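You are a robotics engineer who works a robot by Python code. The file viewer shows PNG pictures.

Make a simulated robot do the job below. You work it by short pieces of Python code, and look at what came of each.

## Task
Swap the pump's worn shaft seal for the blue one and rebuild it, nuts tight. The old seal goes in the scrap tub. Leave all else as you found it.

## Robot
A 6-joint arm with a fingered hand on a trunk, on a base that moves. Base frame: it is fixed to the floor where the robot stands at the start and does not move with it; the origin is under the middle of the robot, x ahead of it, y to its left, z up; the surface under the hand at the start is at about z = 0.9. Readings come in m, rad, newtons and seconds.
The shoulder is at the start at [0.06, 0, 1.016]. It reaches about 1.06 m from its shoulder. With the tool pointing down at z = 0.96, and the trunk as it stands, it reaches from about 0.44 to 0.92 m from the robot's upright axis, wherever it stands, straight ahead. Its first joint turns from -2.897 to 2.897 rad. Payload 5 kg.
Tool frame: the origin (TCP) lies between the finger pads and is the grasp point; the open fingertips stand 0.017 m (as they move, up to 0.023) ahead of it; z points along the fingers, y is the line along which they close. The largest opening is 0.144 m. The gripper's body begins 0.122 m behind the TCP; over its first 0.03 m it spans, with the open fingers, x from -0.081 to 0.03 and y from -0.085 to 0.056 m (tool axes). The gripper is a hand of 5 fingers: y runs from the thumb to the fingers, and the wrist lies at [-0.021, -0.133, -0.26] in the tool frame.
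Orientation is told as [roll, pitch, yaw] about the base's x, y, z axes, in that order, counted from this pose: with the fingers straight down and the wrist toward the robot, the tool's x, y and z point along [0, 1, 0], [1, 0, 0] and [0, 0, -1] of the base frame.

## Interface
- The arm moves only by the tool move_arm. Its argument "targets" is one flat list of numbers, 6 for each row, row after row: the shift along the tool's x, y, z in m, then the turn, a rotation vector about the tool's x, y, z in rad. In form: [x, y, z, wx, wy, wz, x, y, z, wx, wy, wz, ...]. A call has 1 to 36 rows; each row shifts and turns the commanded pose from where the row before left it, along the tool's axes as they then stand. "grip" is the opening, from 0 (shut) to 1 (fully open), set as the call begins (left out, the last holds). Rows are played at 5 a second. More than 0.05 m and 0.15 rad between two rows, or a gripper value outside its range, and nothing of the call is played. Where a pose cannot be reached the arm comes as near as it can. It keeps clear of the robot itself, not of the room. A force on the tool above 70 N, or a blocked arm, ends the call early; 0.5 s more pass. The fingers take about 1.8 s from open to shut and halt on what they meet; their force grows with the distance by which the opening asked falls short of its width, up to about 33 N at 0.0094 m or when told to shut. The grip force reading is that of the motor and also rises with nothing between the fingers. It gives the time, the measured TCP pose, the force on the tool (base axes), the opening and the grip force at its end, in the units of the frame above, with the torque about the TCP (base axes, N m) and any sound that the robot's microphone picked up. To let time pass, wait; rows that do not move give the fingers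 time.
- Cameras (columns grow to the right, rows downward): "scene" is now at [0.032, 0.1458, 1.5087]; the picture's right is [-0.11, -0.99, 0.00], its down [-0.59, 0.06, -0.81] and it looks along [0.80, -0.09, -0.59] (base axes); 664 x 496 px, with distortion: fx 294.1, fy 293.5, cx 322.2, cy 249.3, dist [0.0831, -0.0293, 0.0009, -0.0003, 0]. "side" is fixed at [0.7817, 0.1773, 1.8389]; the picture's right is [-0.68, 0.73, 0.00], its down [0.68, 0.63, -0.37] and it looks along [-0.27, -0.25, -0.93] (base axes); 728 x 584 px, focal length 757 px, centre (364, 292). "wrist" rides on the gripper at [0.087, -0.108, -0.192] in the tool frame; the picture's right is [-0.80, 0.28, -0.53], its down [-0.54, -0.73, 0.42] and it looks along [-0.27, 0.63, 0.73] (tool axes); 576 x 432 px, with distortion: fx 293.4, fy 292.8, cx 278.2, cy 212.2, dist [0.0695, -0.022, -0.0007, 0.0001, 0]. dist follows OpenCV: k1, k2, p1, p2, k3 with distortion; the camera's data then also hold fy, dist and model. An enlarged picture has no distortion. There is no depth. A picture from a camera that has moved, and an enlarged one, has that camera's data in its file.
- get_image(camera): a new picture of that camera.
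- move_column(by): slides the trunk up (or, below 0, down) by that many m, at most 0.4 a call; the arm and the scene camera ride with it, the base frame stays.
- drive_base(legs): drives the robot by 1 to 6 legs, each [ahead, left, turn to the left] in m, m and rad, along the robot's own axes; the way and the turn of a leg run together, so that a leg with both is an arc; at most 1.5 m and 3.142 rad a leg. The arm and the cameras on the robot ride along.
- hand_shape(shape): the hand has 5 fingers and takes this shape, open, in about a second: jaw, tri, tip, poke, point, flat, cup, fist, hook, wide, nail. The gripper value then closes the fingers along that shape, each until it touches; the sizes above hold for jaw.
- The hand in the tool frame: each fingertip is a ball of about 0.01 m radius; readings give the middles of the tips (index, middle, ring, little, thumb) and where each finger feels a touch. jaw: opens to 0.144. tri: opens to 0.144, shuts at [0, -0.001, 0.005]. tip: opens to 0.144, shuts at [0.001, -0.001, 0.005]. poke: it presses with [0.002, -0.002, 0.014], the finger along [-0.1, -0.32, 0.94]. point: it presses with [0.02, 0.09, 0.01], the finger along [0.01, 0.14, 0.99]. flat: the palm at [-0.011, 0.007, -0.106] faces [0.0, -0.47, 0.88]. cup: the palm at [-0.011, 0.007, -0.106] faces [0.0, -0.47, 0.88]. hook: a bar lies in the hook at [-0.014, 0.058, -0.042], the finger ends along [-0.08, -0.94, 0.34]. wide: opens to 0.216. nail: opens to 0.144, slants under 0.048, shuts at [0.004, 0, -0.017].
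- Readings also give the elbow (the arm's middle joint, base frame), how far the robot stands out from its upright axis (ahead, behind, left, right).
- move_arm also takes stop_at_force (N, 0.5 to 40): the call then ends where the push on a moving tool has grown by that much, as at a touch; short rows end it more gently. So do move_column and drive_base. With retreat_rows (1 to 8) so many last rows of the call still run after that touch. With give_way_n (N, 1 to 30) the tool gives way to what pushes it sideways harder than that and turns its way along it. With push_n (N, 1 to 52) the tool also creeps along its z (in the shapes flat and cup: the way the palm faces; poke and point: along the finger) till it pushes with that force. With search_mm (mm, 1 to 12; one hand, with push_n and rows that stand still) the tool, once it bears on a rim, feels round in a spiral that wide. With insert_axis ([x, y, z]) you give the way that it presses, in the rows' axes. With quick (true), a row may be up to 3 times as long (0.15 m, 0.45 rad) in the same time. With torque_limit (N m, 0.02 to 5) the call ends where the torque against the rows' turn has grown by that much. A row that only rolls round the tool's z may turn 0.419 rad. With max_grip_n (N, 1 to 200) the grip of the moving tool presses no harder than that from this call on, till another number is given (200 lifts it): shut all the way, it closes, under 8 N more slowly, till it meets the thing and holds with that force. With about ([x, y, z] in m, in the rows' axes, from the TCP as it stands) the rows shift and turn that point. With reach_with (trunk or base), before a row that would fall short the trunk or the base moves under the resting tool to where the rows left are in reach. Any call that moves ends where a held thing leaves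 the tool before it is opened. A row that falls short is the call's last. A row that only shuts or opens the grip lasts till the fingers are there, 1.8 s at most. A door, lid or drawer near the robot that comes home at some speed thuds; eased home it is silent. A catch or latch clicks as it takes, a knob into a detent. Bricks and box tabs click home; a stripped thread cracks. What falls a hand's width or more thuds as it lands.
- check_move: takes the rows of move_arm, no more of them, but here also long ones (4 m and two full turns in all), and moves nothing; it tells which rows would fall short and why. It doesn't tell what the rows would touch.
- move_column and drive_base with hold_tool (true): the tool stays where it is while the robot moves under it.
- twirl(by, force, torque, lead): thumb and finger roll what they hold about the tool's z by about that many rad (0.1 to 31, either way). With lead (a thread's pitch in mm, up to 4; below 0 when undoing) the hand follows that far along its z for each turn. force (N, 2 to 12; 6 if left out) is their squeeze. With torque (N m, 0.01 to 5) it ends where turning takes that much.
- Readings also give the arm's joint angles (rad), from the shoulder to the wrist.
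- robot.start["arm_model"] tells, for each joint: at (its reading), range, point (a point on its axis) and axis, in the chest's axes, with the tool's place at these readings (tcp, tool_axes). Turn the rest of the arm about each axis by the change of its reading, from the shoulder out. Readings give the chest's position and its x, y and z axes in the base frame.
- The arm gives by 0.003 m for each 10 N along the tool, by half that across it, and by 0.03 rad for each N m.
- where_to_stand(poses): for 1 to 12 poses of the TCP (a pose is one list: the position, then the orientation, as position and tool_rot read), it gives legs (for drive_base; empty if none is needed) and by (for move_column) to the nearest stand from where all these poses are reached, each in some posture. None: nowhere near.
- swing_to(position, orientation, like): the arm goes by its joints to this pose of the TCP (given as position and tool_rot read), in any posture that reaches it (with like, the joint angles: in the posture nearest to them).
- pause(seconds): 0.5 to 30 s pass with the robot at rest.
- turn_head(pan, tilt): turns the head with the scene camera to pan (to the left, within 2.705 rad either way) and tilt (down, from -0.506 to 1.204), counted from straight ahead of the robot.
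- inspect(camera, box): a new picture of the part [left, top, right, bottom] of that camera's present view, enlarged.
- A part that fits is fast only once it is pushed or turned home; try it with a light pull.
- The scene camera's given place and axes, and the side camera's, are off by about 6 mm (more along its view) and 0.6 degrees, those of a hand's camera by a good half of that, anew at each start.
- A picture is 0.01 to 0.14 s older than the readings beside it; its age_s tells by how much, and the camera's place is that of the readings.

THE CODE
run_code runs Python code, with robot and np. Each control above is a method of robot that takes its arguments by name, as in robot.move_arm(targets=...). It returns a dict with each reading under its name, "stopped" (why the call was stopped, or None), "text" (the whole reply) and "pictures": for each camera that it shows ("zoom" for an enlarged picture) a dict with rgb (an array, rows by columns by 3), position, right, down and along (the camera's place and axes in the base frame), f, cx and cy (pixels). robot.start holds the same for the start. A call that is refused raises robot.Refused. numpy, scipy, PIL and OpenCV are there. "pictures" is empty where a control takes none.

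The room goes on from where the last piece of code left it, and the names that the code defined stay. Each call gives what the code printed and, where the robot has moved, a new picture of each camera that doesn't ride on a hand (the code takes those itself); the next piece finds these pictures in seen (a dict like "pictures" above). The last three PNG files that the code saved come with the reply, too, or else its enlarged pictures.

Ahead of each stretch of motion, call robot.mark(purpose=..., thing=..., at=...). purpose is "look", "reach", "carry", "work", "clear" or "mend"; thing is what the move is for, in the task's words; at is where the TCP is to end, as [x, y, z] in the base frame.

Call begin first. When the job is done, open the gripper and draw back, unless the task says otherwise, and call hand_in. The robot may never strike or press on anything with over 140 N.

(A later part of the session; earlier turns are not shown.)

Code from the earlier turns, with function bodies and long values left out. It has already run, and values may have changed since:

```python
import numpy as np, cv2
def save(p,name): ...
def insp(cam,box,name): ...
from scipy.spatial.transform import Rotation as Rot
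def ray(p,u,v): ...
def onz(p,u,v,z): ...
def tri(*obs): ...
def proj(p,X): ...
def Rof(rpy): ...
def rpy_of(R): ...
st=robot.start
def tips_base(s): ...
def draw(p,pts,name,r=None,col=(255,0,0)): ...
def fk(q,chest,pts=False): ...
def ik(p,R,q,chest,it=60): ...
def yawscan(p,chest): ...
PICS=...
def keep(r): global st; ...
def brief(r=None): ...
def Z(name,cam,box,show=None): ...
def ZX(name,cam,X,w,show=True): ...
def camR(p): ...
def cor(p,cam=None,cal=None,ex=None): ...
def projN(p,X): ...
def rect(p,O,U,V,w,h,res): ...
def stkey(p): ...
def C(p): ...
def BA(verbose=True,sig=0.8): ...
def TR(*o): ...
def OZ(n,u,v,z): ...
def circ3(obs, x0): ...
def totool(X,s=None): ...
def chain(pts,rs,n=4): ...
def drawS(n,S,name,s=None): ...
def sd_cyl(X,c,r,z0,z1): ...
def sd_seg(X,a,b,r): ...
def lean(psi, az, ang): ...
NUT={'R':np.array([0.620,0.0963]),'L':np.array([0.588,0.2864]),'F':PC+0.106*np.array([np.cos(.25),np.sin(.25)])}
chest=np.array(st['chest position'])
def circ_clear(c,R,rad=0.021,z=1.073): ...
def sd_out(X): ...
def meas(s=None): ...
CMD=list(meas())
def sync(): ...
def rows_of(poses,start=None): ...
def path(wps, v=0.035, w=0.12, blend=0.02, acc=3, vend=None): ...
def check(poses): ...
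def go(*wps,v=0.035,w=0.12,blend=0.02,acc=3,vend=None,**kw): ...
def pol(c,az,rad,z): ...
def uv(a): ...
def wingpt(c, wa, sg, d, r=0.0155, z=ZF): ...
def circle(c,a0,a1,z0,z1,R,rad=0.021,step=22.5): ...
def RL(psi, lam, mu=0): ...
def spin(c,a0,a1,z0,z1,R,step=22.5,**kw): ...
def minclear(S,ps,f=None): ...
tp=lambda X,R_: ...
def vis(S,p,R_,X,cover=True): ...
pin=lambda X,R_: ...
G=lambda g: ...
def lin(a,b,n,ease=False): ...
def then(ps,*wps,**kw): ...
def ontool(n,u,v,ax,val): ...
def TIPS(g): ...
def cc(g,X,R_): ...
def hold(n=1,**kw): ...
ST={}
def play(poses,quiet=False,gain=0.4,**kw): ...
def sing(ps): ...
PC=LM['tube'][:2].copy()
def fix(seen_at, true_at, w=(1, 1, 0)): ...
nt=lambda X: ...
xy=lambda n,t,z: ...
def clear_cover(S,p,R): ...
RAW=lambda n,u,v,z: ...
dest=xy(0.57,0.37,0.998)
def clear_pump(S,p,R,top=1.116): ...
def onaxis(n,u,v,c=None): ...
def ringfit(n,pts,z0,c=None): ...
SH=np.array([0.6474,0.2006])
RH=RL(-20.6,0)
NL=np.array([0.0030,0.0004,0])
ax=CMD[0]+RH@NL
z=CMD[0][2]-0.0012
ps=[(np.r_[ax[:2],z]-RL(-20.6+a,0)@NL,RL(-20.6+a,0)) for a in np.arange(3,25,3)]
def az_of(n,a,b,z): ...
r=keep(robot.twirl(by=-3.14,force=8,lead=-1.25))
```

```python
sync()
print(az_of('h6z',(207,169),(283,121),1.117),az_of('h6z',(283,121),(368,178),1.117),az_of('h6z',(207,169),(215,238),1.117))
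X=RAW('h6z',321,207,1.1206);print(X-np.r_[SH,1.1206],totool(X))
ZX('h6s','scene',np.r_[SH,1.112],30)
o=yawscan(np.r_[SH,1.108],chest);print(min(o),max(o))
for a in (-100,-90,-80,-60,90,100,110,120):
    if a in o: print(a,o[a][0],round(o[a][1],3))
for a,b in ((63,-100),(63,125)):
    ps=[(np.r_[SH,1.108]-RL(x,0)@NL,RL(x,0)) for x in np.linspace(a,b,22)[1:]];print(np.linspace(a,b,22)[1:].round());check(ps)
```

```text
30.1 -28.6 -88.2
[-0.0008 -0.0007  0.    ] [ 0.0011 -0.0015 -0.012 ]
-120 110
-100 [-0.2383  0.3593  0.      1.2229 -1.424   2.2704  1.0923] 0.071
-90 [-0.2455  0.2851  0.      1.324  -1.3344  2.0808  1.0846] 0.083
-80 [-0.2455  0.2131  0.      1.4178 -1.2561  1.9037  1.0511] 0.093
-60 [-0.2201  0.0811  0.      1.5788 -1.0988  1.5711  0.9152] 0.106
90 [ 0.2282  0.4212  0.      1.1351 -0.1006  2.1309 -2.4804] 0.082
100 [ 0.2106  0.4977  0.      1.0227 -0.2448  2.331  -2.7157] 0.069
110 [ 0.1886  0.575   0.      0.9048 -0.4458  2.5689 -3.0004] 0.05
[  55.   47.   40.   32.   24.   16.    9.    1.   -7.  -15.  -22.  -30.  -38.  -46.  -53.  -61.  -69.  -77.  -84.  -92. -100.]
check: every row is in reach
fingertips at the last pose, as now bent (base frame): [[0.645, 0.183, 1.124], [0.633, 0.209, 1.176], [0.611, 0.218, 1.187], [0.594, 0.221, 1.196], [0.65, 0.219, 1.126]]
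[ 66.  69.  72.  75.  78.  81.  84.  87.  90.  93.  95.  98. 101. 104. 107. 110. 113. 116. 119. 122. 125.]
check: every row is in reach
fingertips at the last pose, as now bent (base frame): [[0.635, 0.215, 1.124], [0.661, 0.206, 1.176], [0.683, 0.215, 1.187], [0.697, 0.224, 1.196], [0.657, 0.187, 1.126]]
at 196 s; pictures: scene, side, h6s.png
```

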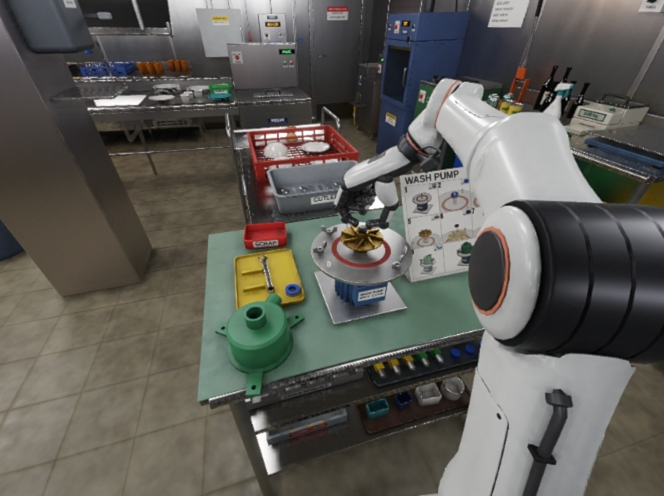

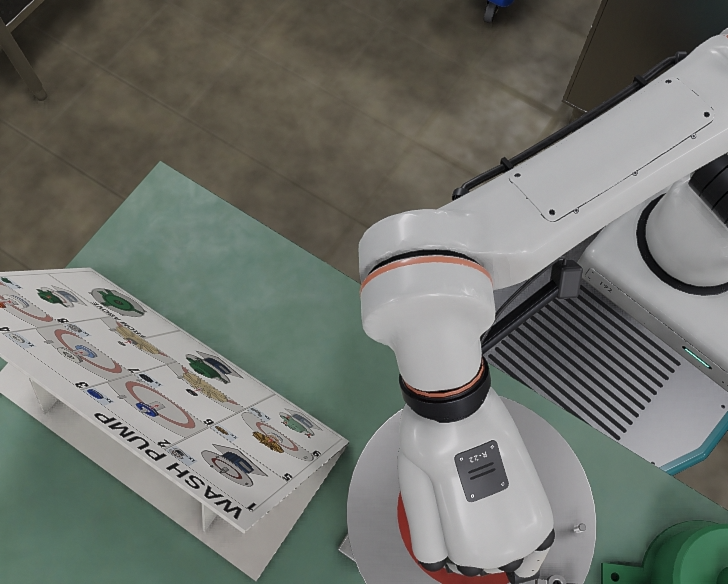

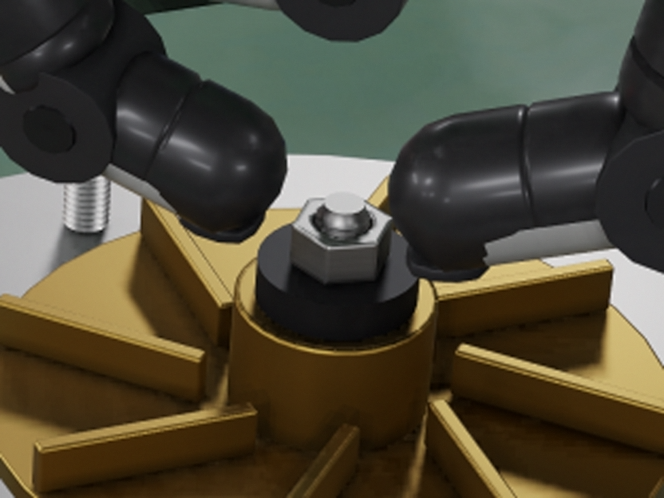

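```python
fix(X,np.r_[SH,1.1206])
NL=np.array([0.0034,0.0004,0])
def yaw_now(): return np.degrees(rpy_of(CMD[1])[2])
def roll_to(psi,w=0.22,about=None,**kw):
    about=NL if about is None else about
    a=np.radians(psi-yaw_now());n=1
    while True:
        wts=np.minimum(1,np.minimum(np.arange(n)+1,n-np.arange(n))/2.5)
        if wts.sum()*w>=abs(a): break
        n+=1
    d=-a*wts/wts.sum()
    r=keep(robot.move_arm(targets=[float(x) for t in d for x in (0,0,0,0,0,t)],about=[float(x) for x in about],**kw))
    c0=CMD[0]+CMD[1]@about
    done=-a if not r['stopped'] else float(Rot.from_matrix(CMD[1].T@meas()[1]).as_rotvec()[2])
    Rn=CMD[1]@Rot.from_rotvec([0,0,done]).as_matrix();CMD[:]=[c0-Rn@about,Rn]
    print('roll',round(yaw_now(),1),'t',r['time'],'F',r['ft_force'],'Tz',r['ft_torque'][2],'gap',r['finger_gap'],'off',np.round(1000*(meas()[0]-CMD[0]),1),r['stopped'],[t for t in (r.get('touch') or []) if t])
    return r
HZ=1.1058
hp=lambda psi,rise:(np.r_[SH,HZ+rise]-RL(psi,0)@NL,RL(psi,0))
turned=202.
play([hp(yaw_now(),turned/360*0.00125+0.001)],grip=G(0.02),gain=0,quiet=True)
roll_to(-59,0.3)
play([hp(-59,turned/360*0.00125+0.0003)],grip=0,max_grip_n=9,gain=0)
roll_to(91,0.2);turned+=150
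ZX('h7s','scene',np.r_[SH,1.112],30);ZX('h7z','wrist',np.r_[SH,1.115],48)
```

```text
fix mm [0.8 0.7 0. ]
roll -59.0 t 198.8 F [-0.4, 0.3, -0.5] Tz -0.02 gap 0.0185 off [-1.9  1.7 -0. ] None []
t 200.2 pos [0.6427 0.1985 1.1068] rpy [  0.3  -0.2 -58.7] F [0.9, -2.3, 1.4] T [0.04, 0.0, -0.04] gap 0.0055 gf 8.1 stop None
   off mm [-1.6 -0.7 -0. ] deg [-0.05 -0.36  0.27]
    touch: [[0.0035, 0.006, -0.0076], -, -, -, [0.0015, -0.0064, -0.0069]]
roll 91.0 t 203.7 F [6.5, 0.6, 4.9] Tz -0.05 gap 0.0052 off [0.1 0.2 1.4] None [[0.0013, 0.0056, -0.0062], [-0.0005, -0.0066, -0.0064]]
at 204 s; pictures: scene, side, h7s.png, h7z.png
```

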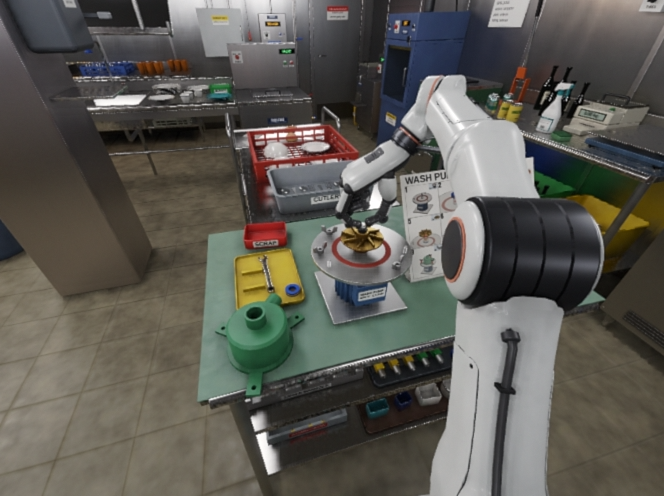

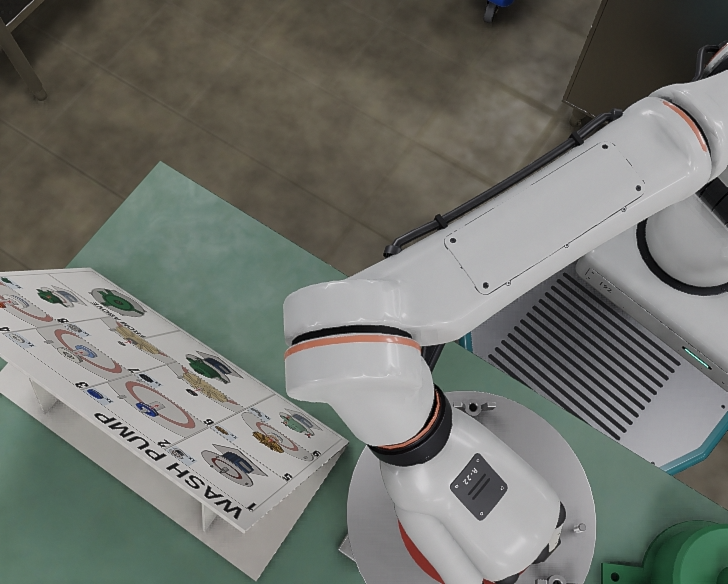

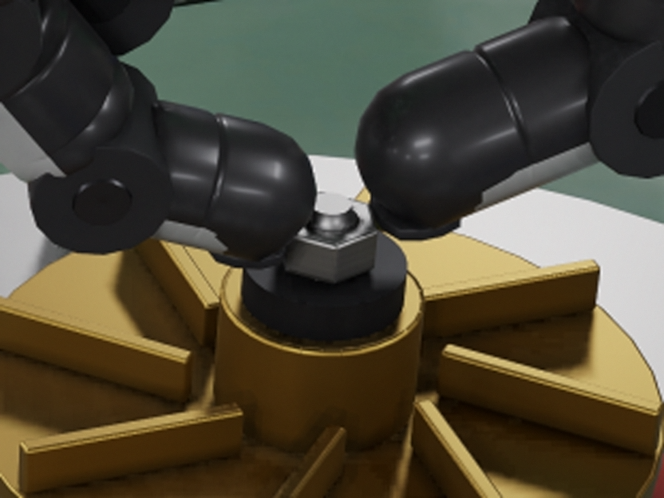

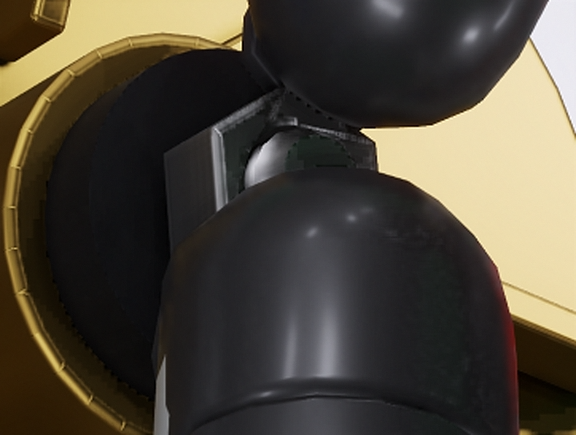

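```python
play([hp(91,turned/360*0.00125+0.001)],grip=G(0.02),gain=0)
ZX('h8a','wrist',np.r_[SH,1.118],48);ZX('h8s','scene',np.r_[SH,1.112],30)
roll_to(-89,0.3)
ZX('h8b','wrist',np.r_[SH,1.118],48)
```

```text
t 204.4 pos [0.6493 0.2013 1.1077] rpy [-0.2 -0.2 91. ] F [0.2, -0.2, -0.2] T [0.0, 0.02, -0.02] gap 0.0074 gf 0.1 stop None
   off mm [-1.5  1.  -0.3] deg [ 0.23 -0.23 -0.01]
roll -89.0 t 208.5 F [0.3, 0.0, 0.3] Tz 0.05 gap 0.0205 off [-1.2 -0.5 -0.5] None []
at 208 s; pictures: scene, side, h8a.png, h8s.png, h8b.png
```

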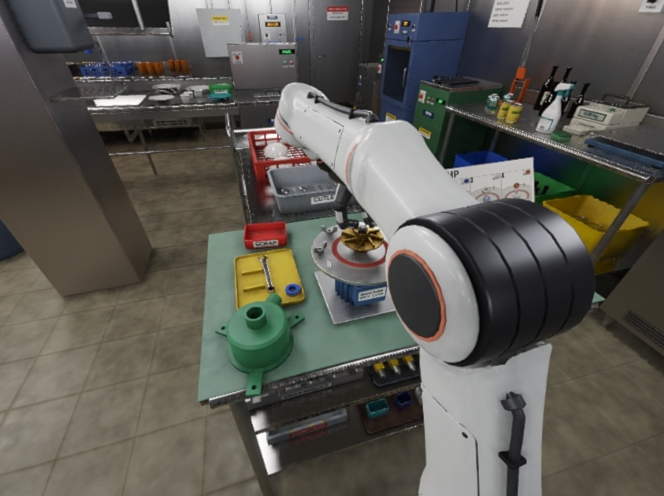

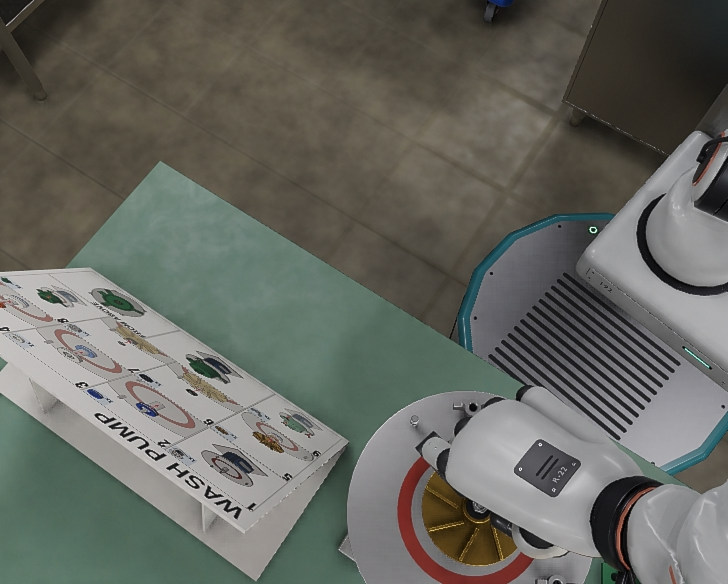

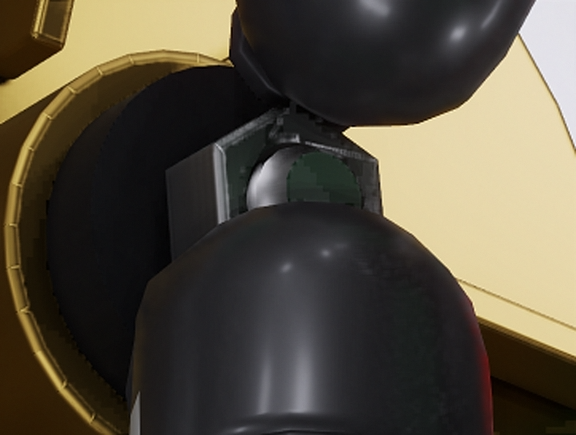

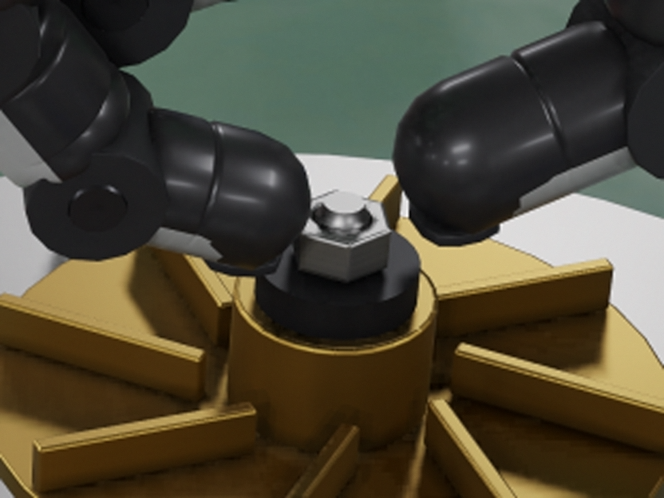

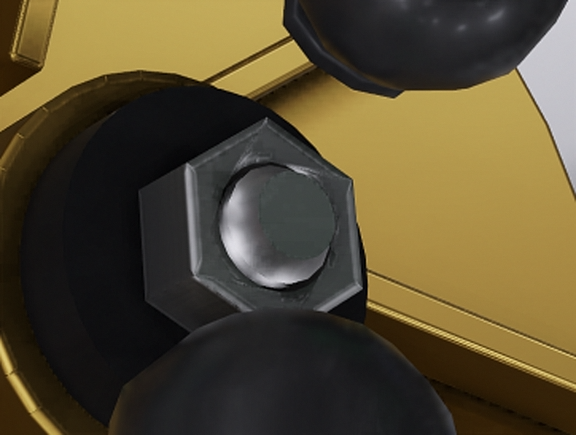

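```python
def intool(n,u,v,zt):
    s=PICS[n]['st'];o,d=ray(cor(PICS[n]),u,v);Rr=Rof(s['tool_rot']);o=(o-s['position'])@Rr;d=d@Rr
    return o+d*(zt-o[2])/d[2]
zt=CMD[0][2]-1.1206
print(zt,intool('h8a',324,185,zt),intool('h8b',296,209,zt),intool('h6z',321,207,-0.012))
print(az_of('h8b',(188,164),(267,118),1.118),az_of('h8b',(267,118),(352,180),1.118),az_of('h8b',(188,164),(197,277),1.118))
for n in ('h8a','h8b','h6z'):
    p=PICS[n];s=p['st'];Rr=Rof(s['tool_rot']);print((p['position']-s['position'])@Rr,p['along']@Rr,p['right']@Rr)
```

```text
-0.01257777777777802 [ 0.0008  0.0014 -0.0126] [ 0.0049 -0.0004 -0.0126] [ 0.0011 -0.0015 -0.012 ]
-123.4 176.3 117.2
[ 0.0862 -0.1084 -0.1936] [-0.2674  0.6276  0.7311] [-0.7967  0.2828 -0.5341]
[ 0.0873 -0.1095 -0.1942] [-0.2666  0.6271  0.7319] [-0.796   0.2849 -0.534 ]
[ 0.0873 -0.1098 -0.193 ] [-0.2665  0.6266  0.7324] [-0.7973  0.2836 -0.5327]
at 208 s; pictures: none, as the robot has not moved
```

```python
L=[]
for n,p in PICS.items():
    if p['cam']=='wrist' and 'st' in p:
        s=p['st'];Rr=Rof(s['tool_rot']);L.append(np.r_[(p['position']-s['position'])@Rr,p['right']@Rr,p['down']@Rr,p['along']@Rr])
L=np.unique(np.round(L,5),axis=0);WT=L.mean(0);print(len(L),WT,L.std(0))
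def TC(n):
    p=dict(PICS[n]);p['position'],p['right'],p['down'],p['along']=WT[:3],WT[3:6],WT[6:9],WT[9:];return cor(p)
def WC(n,pose=None):
    # wrist picture placed by the commanded pose
    q=TC(n);p,R_=pose or PICS[n].get('cmd') or CMD
    q['position']=p+R_@q['position']
    for k in ('right','down','along'): q[k]=R_@q[k]
    return q
def intool(n,u,v,zt):
    o,d=ray(TC(n),u,v);return o+d*(zt-o[2])/d[2]
print(intool('h8a',324,185,zt),intool('h8b',296,209,zt))
_Z=Z
def Z(name,cam,box,show=None):
    p=_Z(name,cam,box,show);p['cmd']=(np.array(CMD[0]),np.array(CMD[1]));return p
a=intool('h8a',324,185,zt)-NL;b=intool('h8b',296,209,zt)-NL
e=((RL(91,0)@a+RL(-89,0)@b)/2)*[1,1,0];print(e);CMD[0]=CMD[0]-e
def gripto(g,**kw): return play([tuple(CMD)],grip=G(g),quiet=True,gain=0,**kw)
def stroke_off(p0,p1,look=None):
    global turned
    rise=min(turned/360*0.00125,0.0055)
    play([hp(p0,rise+0.0006)],quiet=True,gain=0);gripto(0,max_grip_n=8)
    r=roll_to(p1,0.2);turned+=p1-p0
    if look: ZX(look,'scene',np.r_[SH,1.114],30)
    return r
stroke_off(-93,87)
gripto(0.02);roll_to(-93,0.32)
stroke_off(-93,87,'h9s')
```

```text
38 [ 0.0866 -0.1083 -0.1934 -0.7962  0.2841 -0.5342 -0.5427 -0.7257  0.4229 -0.2675  0.6266  0.732 ] [0.0009 0.001  0.0008 0.0011 0.0012 0.0014 0.0014 0.001  0.0011 0.0013 0.001  0.001 ]
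[ 0.0013  0.0011 -0.0126] [ 0.0043  0.0002 -0.0126]
[0.0015 0.0005 0.    ]
roll 87.0 t 214.6 F [0.9, 1.2, 3.9] Tz 0.01 gap 0.0058 off [-0.5 -0.9  1. ] None [[0.0036, 0.0062, -0.0074], [0.0006, -0.0077, -0.0076]]
roll -93.0 t 219.3 F [-0.6, -0.8, 0.0] Tz -0.01 gap 0.0208 off [0.7 0.5 1.1] None []
roll 49.4 t 224.6 F [-0.8, 1.3, 2.7] Tz 0.03 gap 0.0018 off [-0.5  1.1  1.8] stopped in row 16: the held thing left the tool; the commanded pose is now the measured one [[0.0042, 0.0, -0.0127]]
at 225 s; pictures: scene, side, h9s.png
```

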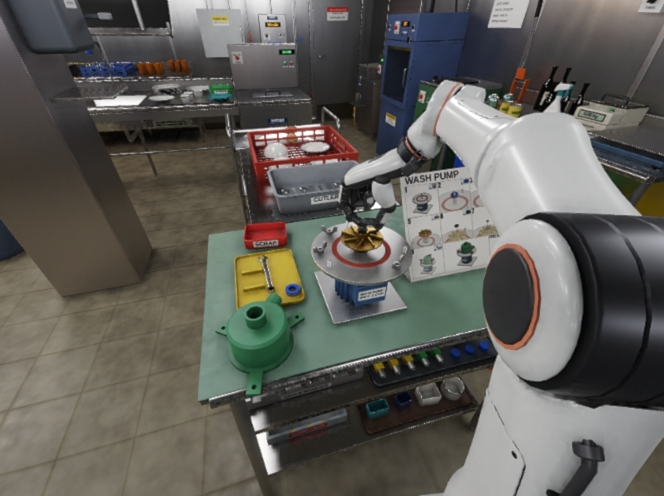

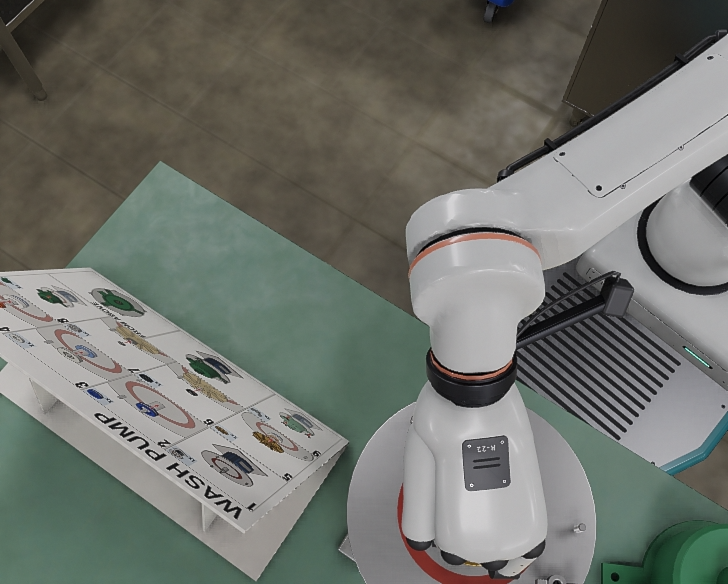

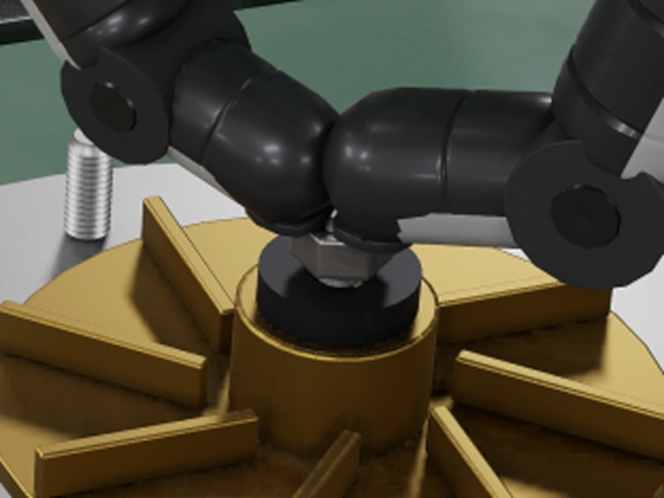

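```python
turned=turned-180+120
robot.mark(purpose='mend',thing='impeller hex nut',at=list(np.r_[SH,1.126]))
sync()
Rn=RL(yaw_now(),0)
PT_=np.array([0.0005,-0.0007,0])
go((np.r_[SH,1.1265]-Rn@PT_,Rn),v=0.01,gain=0,grip=G(0.02))
keep(robot.hand_shape(shape='tip'))
ZX('i1s','scene',np.r_[SH,1.114],30);ZX('i1w','wrist',np.r_[SH,1.118],48)
```

```text
t 226.7 pos [0.6491 0.2005 1.1265] rpy [ 0.2 -0.2 49.6] F [0.2, -0.4, 0.0] T [-0.03, 0.01, -0.01] gap 0.021 gf 0.1 stop None
   off mm [ 0.9 -0.3  0. ] deg [0.24 0.02 0.17]
at 228 s; pictures: scene, side, i1s.png, i1w.png
```

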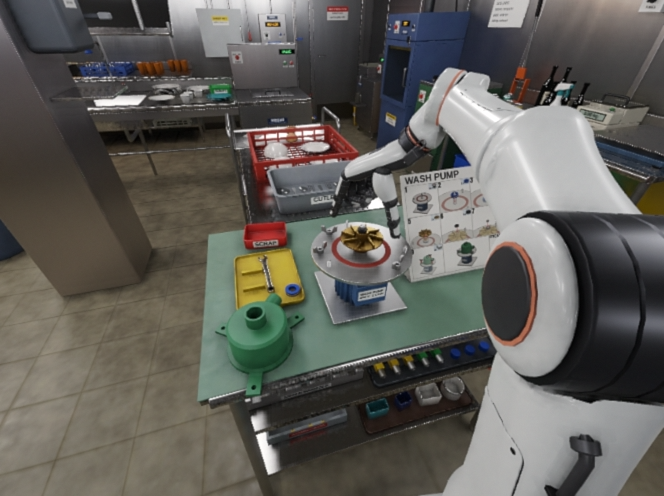

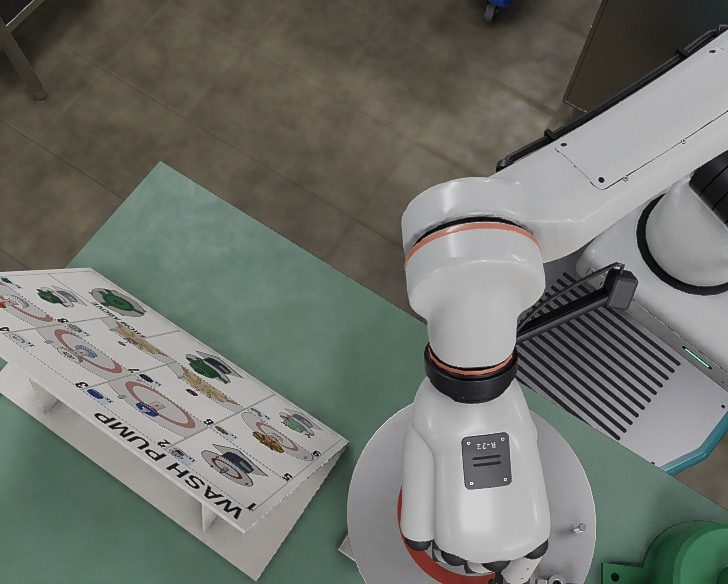

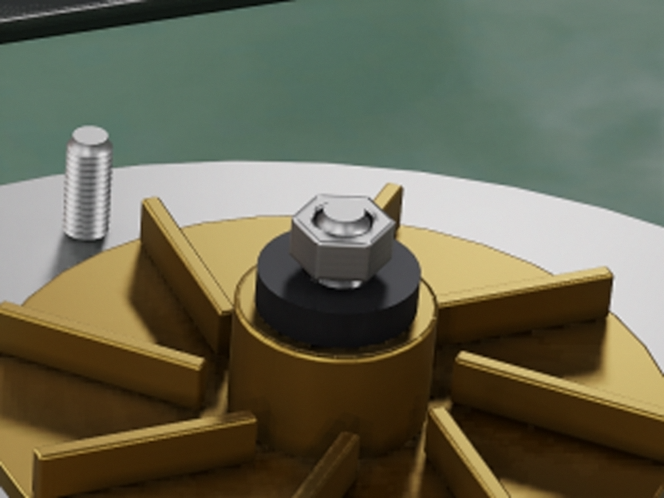

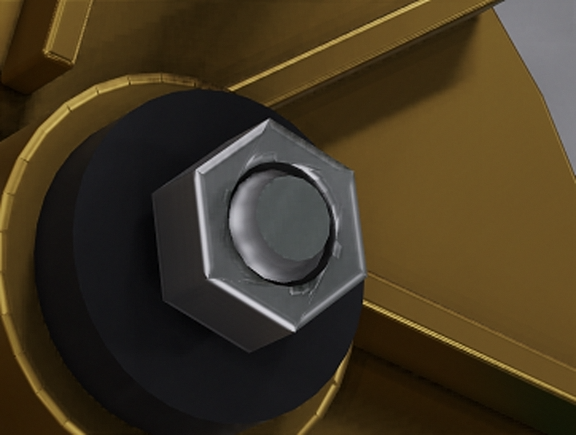

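```python
def vfix(n,u,v,X,w=1.0):
    e=onz(WC(n),u,v,X[2])-X;CMD[0]=CMD[0]-w*e;PICS[n]['cmd']=(PICS[n]['cmd'][0]-e,PICS[n]['cmd'][1]);print('vfix mm',np.round(-1000*e,1))
SHT=np.r_[SH,1.1206]
vfix('i1w',293,214,SHT)
def hexinfo(n,cs,ref=None):
    q=WC(n);c=np.mean(cs,0);o,d=ray(q,*c);ref=SH if ref is None else ref
    t=(ref-o[:2])@d[:2]/(d[:2]@d[:2]);z=(o+t*d)[2]
    P=np.array([onz(q,u,v,z) for u,v in cs]);P-=P.mean(0);a=np.arctan2(P[:,1],P[:,0])
    return z,np.degrees(np.angle(np.exp(6j*a).mean())/6)
z,a=hexinfo('i1w',[(269,118),(353,171),(364,277),(294,332),(207,277),(196,170)]);print(z,a)
fl=(a+30+120)%60-120;print('flat',fl)
NL=PT_
HZ=1.1225   # TCP height for the pads with the nut seated
def hp(psi,rise): return (np.r_[SH,max(1.1238,HZ-0.002+rise)]-RL(psi,0)@NL,RL(psi,0))
p0=fl if fl>-100 else fl+60
robot.mark(purpose='work',thing='impeller hex nut',at=list(hp(p0,0.002)[0]))
play([(np.r_[SH,1.1255]-CMD[1]@NL,CMD[1])],quiet=True,gain=0,grip=G(0.024))
roll_to(p0,0.3)
play([hp(p0,0.0025)],quiet=True,gain=0);gripto(0,max_grip_n=8);brief();print(st['touch'],st['fingertips'])
ZX('i2w','wrist',np.r_[SH,1.118],64)
```

```text
vfix mm [ 1.   0.7 -0. ]
1.118691531166036 18.04601479447802
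flat -71.95398520552197
roll -72.0 t 231.0 F [0.1, -0.5, -0.1] Tz -0.02 gap 0.0239 off [ 1.6  1.6 -0.3] None []
t 233.0 pos [0.6466 0.2006 1.1238] rpy [  0.2   0.2 -71.9] F [0.9, -1.9, 0.2] T [-0.02, -0.01, -0.01] gap 0.0071 gf 7.9 stop None
[[0.0013, 0.0048, 0.0057], None, None, None, [0.0004, -0.0079, 0.0061]] [[0.0017, 0.0131, 0.0054], [-0.0119, -0.0049, -0.075], [-0.0349, -0.0099, -0.0867], [-0.0515, -0.0105, -0.0951], [0.0001, -0.0153, 0.0036]]
at 233 s; pictures: scene, side, i2w.png
```

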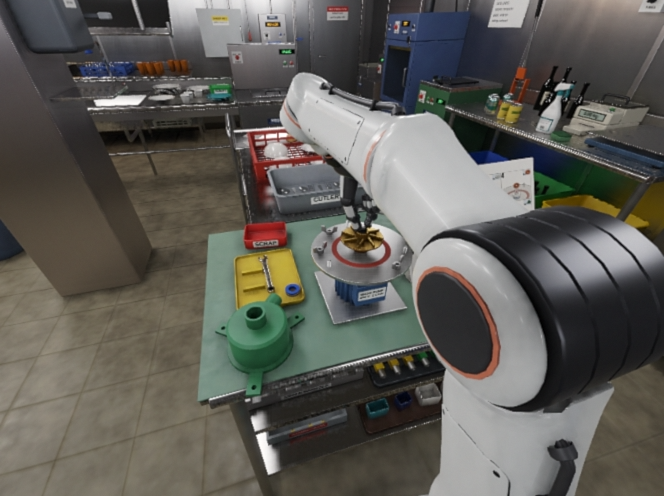

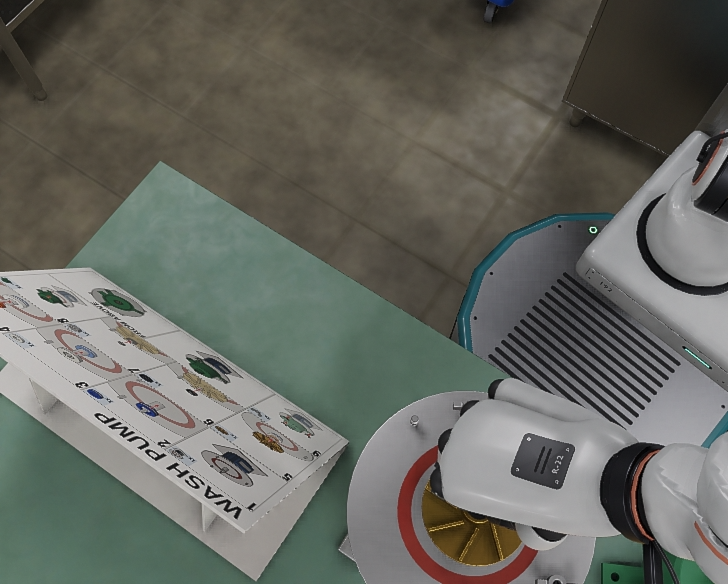

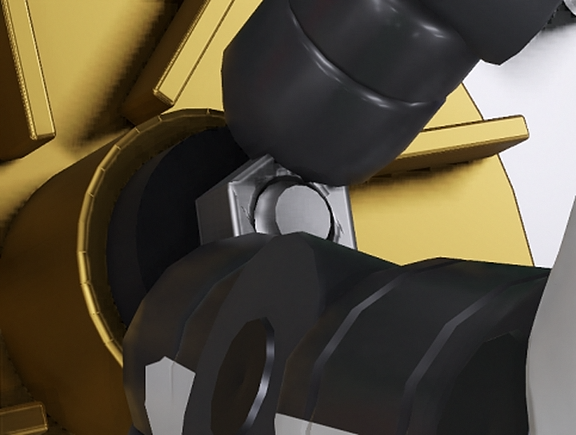

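```python
turned=650.
def hp(psi,rise): return (np.r_[SH,max(1.1233,1.1205+rise)]-RL(psi,0)@NL,RL(psi,0))
r=roll_to(98,0.22);turned+=170
for k in range(4):
    if r['stopped']: break
    gripto(0.021);roll_to(-82,0.34)
    r=stroke_off(-82,98,'j%d'%k if k in (1,3) else None)
print(turned,st['touch'])
ZX('jw','wrist',np.r_[SH,1.12],64)
```

```text
roll 98.0 t 236.7 F [-2.4, 1.3, 2.6] Tz 0.02 gap 0.007 off [1.  2.  1.3] None [[0.0023, 0.0051, 0.0073], [0.0018, -0.0073, 0.007]]
roll -82.0 t 241.9 F [0.1, 0.6, -0.2] Tz 0.0 gap 0.022 off [ 0.3  0.4 -0.5] None []
roll 98.0 t 247.5 F [-1.8, -1.3, 3.2] Tz 0.0 gap 0.0078 off [-0.2  0.3  1.9] None [[0.0025, 0.0056, 0.0061], [-0.0001, -0.0067, 0.0062]]
roll -82.0 t 252.1 F [-0.9, 0.3, 0.7] Tz -0.03 gap 0.0201 off [ 0.8 -0.3  0.6] None []
roll 98.0 t 258.3 F [0.2, -1.6, 3.0] Tz -0.01 gap 0.009 off [ 0.3  0.5 -0.9] None [[0.0022, 0.0057, 0.0065], [0.0, -0.0078, 0.0053]]
roll -82.0 t 263.5 F [-0.5, 0.3, 0.6] Tz -0.02 gap 0.022 off [-1.2 -0.5  0.4] None []
roll 98.0 t 269.2 F [-1.1, 0.8, 1.6] Tz 0.0 gap 0.008 off [0.4 0.9 0.7] None [[0.0021, 0.0051, 0.0057], [-0.0002, -0.0064, 0.0057]]
roll -82.0 t 273.8 F [0.3, -0.6, 0.7] Tz 0.0 gap 0.0201 off [-0.6  0.8 -0.7] None []
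roll 98.0 t 279.7 F [-1.2, 2.3, 3.1] Tz 0.01 gap 0.0075 off [-0.3  1.8  2.6] None [[0.0021, 0.0049, 0.0067], [0.0012, -0.0081, 0.0082]]
1540.0 [[0.0021, 0.0049, 0.0067], None, None, None, [0.0012, -0.0081, 0.0082]]
at 280 s; pictures: scene, side, j1.png, j3.png, jw.png
```

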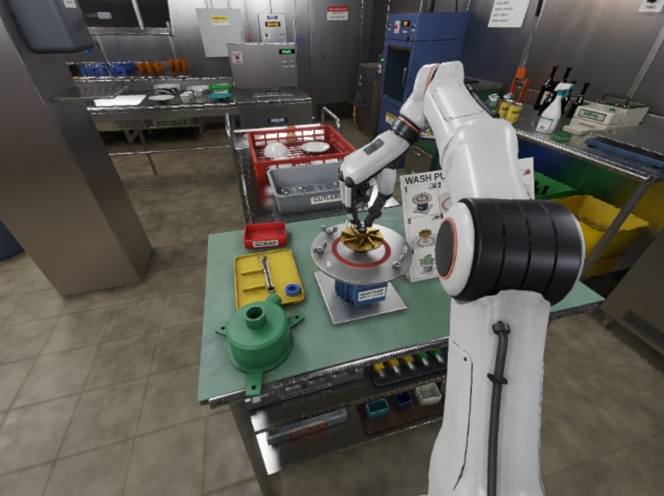

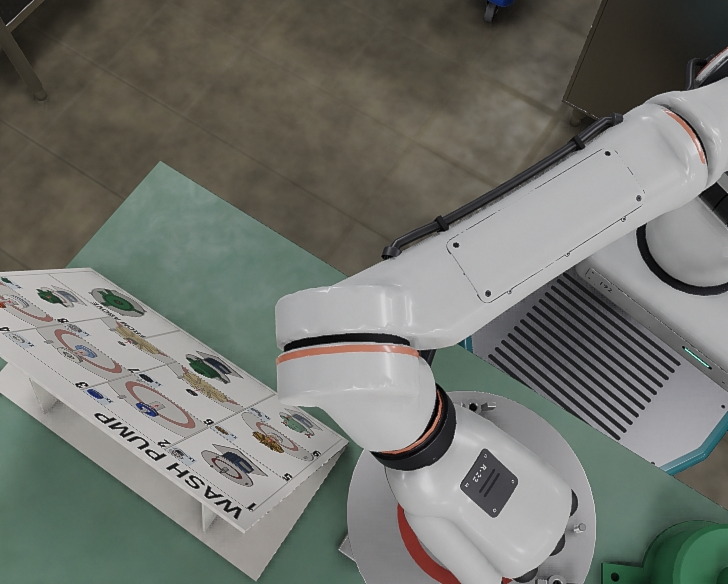

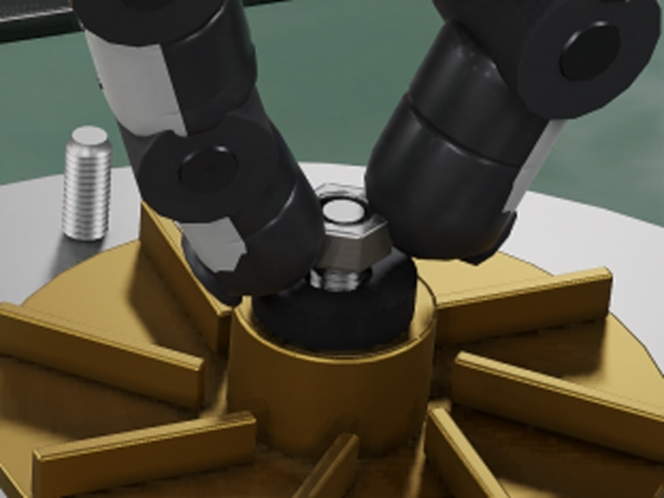

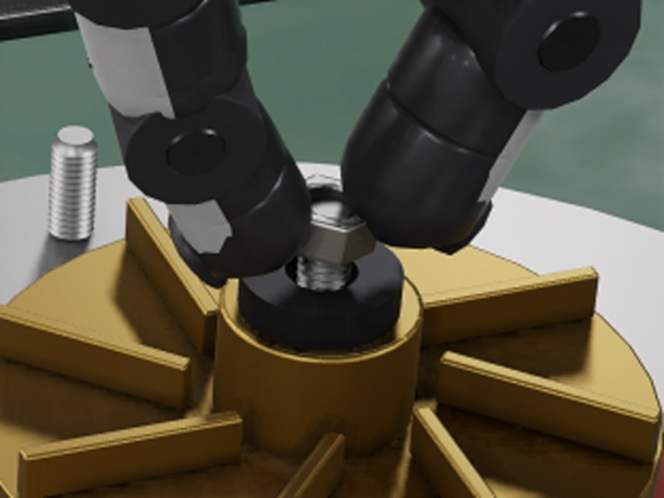

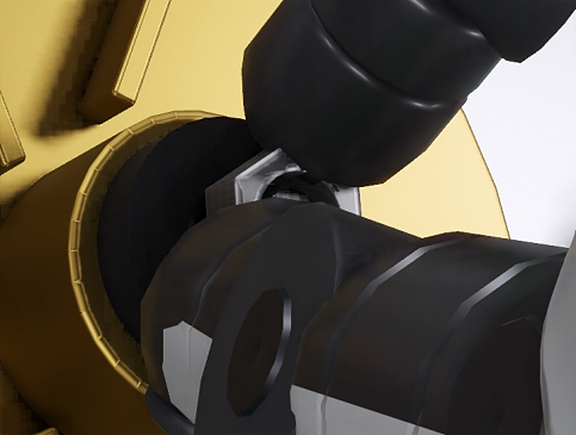

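```python
gripto(0.021);roll_to(-22,0.34)
ZX('k1w','wrist',np.r_[SH,1.121],48)
play([(np.r_[SH,1.1236]-CMD[1]@NL,CMD[1])],quiet=True,gain=0);gripto(0,max_grip_n=8);brief();print(st['touch'])
robot.mark(purpose='carry',thing='impeller hex nut',at=list(xy(0.82,0.37,0.925)))
r=go((np.r_[SH,1.137]-RL(-10,0)@NL,RL(-10,0)),v=0.003,w=0.05,acc=1,stop_at_force=4)
ZX('k2w','wrist',np.r_[SH,1.128],64);ZX('k2t','scene',xy(0.79,0.35,0.91),70)
```

```text
roll -22.0 t 283.4 F [-0.1, -0.4, 0.2] Tz 0.01 gap 0.0197 off [ 0.9  0.3 -0.7] None []
t 285.3 pos [0.6482 0.2012 1.1243] rpy [  0.3  -0.1 -21.4] F [-1.5, 0.4, 0.0] T [-0.02, -0.01, -0.02] gap 0.0101 gf 7.7 stop None
[[0.0015, 0.0061, 0.0049], None, None, None, [0.0011, -0.0074, 0.0039]]
t 287.5 pos [0.6496 0.1999 1.1368] rpy [ 0.1 -0.4 -9.7] F [-0.3, -0.4, -0.5] T [-0.01, 0.0, -0.01] gap 0.0097 gf 8.3 stop None
   off mm [ 1.6 -0.1 -0.2] deg [ 0.04 -0.41  0.26]
    touch: [[0.0024, 0.0055, 0.0051], -, -, -, [0.0009, -0.0069, 0.0042]]
at 287 s; pictures: scene, side, k1w.png, k2w.png, k2t.png
```

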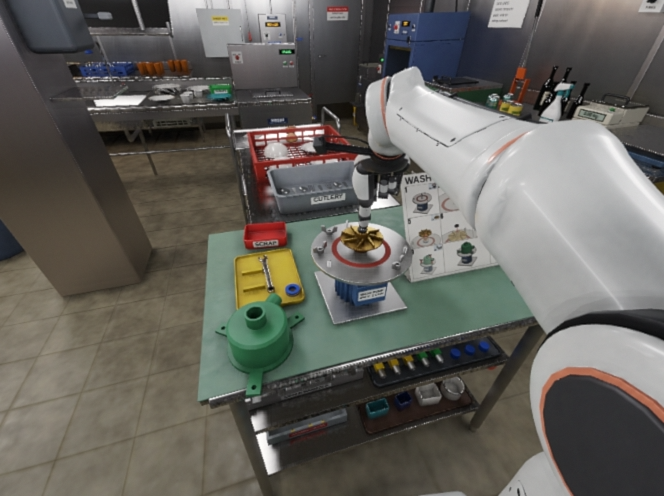

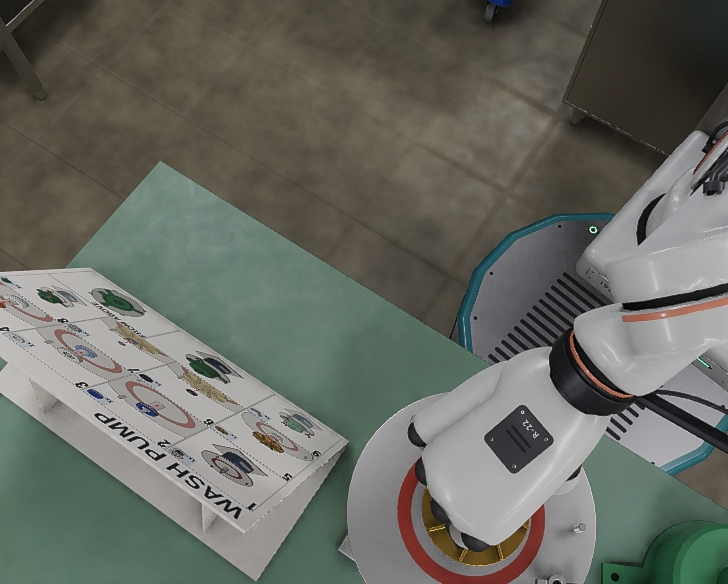

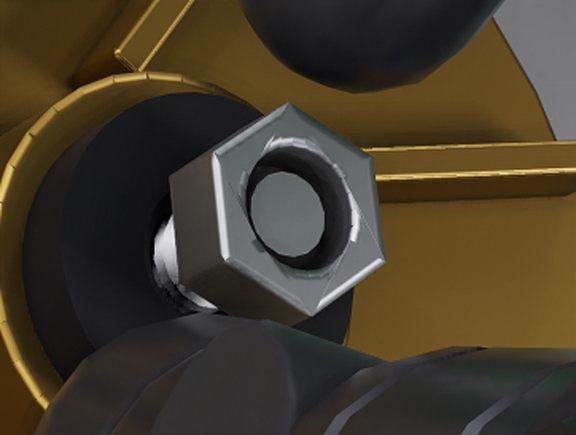

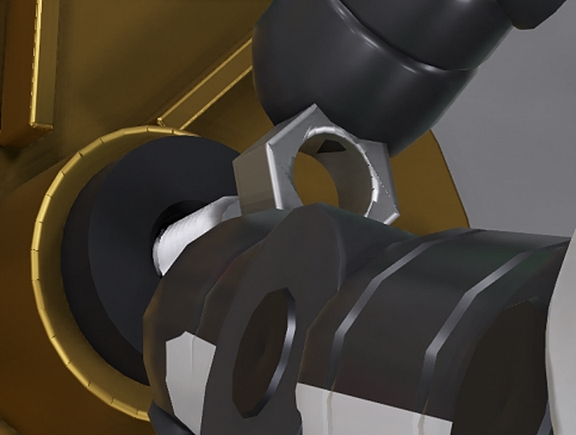

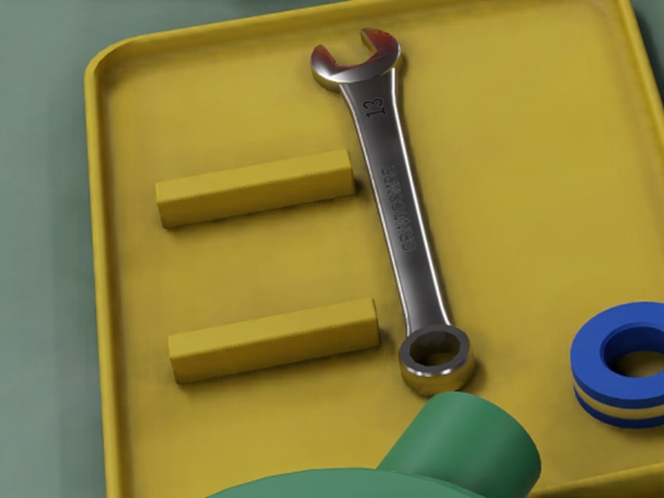

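```python
pairs={'fl':((156,183),(114,237)),'fr':((347,150),(303,206)),'fl2':((158,203),(112,255)),'fr2':((352,167),(307,226)),'nl':((168,335),(85,378)),'nr':((372,298),(287,342)),'nl2':((171,357),(84,398)),'nr2':((377,318),(288,361))}
for k,(a,b) in pairs.items():
    X,e=TR(('k2t',*a),('tray0z',*b));print(k,X,nt(X),e,nt(OZ('k2t',*a,0.915)))
print('floor',TR(('k2t',177,383),('tray0z',96,422)),TR(('k2t',165,227),('tray0z',123,278)))
```

```text
fl [0.7472 0.5284 0.9196] (0.823, 0.399) [0.0003, 0.0003] (0.829, 0.4)
fr [0.7608 0.471  0.9159] (0.828, 0.34) [0.0004, 0.0004] (0.829, 0.34)
fl2 [0.7392 0.5271 0.9184] (0.815, 0.399) [0.0002, 0.0002] (0.82, 0.4)
fr2 [0.7566 0.4698 0.9114] (0.823, 0.34) [0.0011, 0.0011] (0.82, 0.34)
nl [0.6784 0.517  0.9198] (0.754, 0.399) [0.0004, 0.0004] (0.76, 0.4)
nr [0.6911 0.4593 0.9167] (0.757, 0.34) [0.0003, 0.0003] (0.759, 0.34)
nl2 [0.6711 0.5156 0.9181] (0.746, 0.399) [0.0004, 0.0004] (0.75, 0.399)
nr2 [0.6839 0.4576 0.9152] (0.749, 0.34) [0.0004, 0.0004] (0.75, 0.34)
floor (array([0.6727, 0.5161, 0.9059]), [0.0003, 0.0003]) (array([0.7398, 0.5268, 0.9077]), [0.0003, 0.0003])
at 287 s; pictures: none, as the robot has not moved
```

```python
CC=dest[:2].copy()
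def clear_all(S,p,R,top=1.121,imp=True):
    X=p+S[:,:3]@R.T
    ds=[sd_cyl(X,PC,.126,1.038,1.053),sd_cyl(X,PC,.075,0.9,1.04),sd_cyl(X,SH,.006,1.05,top),
        sd_cyl(X,CC,.067,0.9,0.979),sd_cyl(X,CC,.023,0.9,1.011),sd_seg(X,np.r_[CC,0.95],np.r_[CC,0.95]+0.088*uv(-17.5),.021)]
    if imp: ds+=[sd_cyl(X,SH,.053,1.08,1.095),sd_cyl(X,SH,.016,1.05,1.105)]
    for k in 'RLF': ds+=[sd_cyl(X,NUT[k],.005,1.05,1.071),sd_cyl(X,ST[k]['spot'],.023,1.05,1.077)]
    return np.minimum.reduce(ds)-S[:,3]
NL=np.array([0.0012,-0.0007,0.0048])
tl=lambda X,R_,o=None:(np.array(X)-R_@(NL if o is None else o),R_)
RT=RL(9.4,0)
ps=path([tl(np.r_[SH+[0.01,0.02],1.14],RL(-8,0)),tl(xy(0.78,0.29,1.10),RL(6,0)),tl(xy(0.824,0.352,1.0),RT),tl(xy(0.824,0.352,0.95),RT)],v=0.035,blend=0.025,vend=4)
cl=minclear(TIPS(0.01),ps[1:],clear_all);print(len(ps),cl);ck=check(ps)
if cl>5 and 'every row' in ck['text']:
    play(ps,gain=0)
    ZX('l1w','wrist',xy(0.80,0.36,0.917),200);ZX('l1z','wrist',xy(0.824,0.365,0.92),100);ZX('l1s','scene',xy(0.79,0.35,0.93),70)
```

```text
15 9.0
check: every row is in reach
fingertips at the last pose, as now bent (base frame): [[0.768, 0.486, 0.951], [0.753, 0.47, 1.039], [0.754, 0.447, 1.049], [0.755, 0.43, 1.056], [0.739, 0.48, 0.952]]
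t 291.4 pos [0.7536 0.481  0.9565] rpy [ 0.1 -0.2 10. ] F [0.0, -0.5, -0.1] T [-0.01, 0.01, -0.03] gap 0.0075 gf 7.9 stop None
   off mm [-2.7  0.2  1.7] deg [ 0.14 -0.15  0.57]
    touch: [[0.0006, 0.0067, 0.0064], -, -, -, [0.0011, -0.0059, 0.005]]
at 291 s; pictures: scene, side, l1w.png, l1z.png, l1s.png
```

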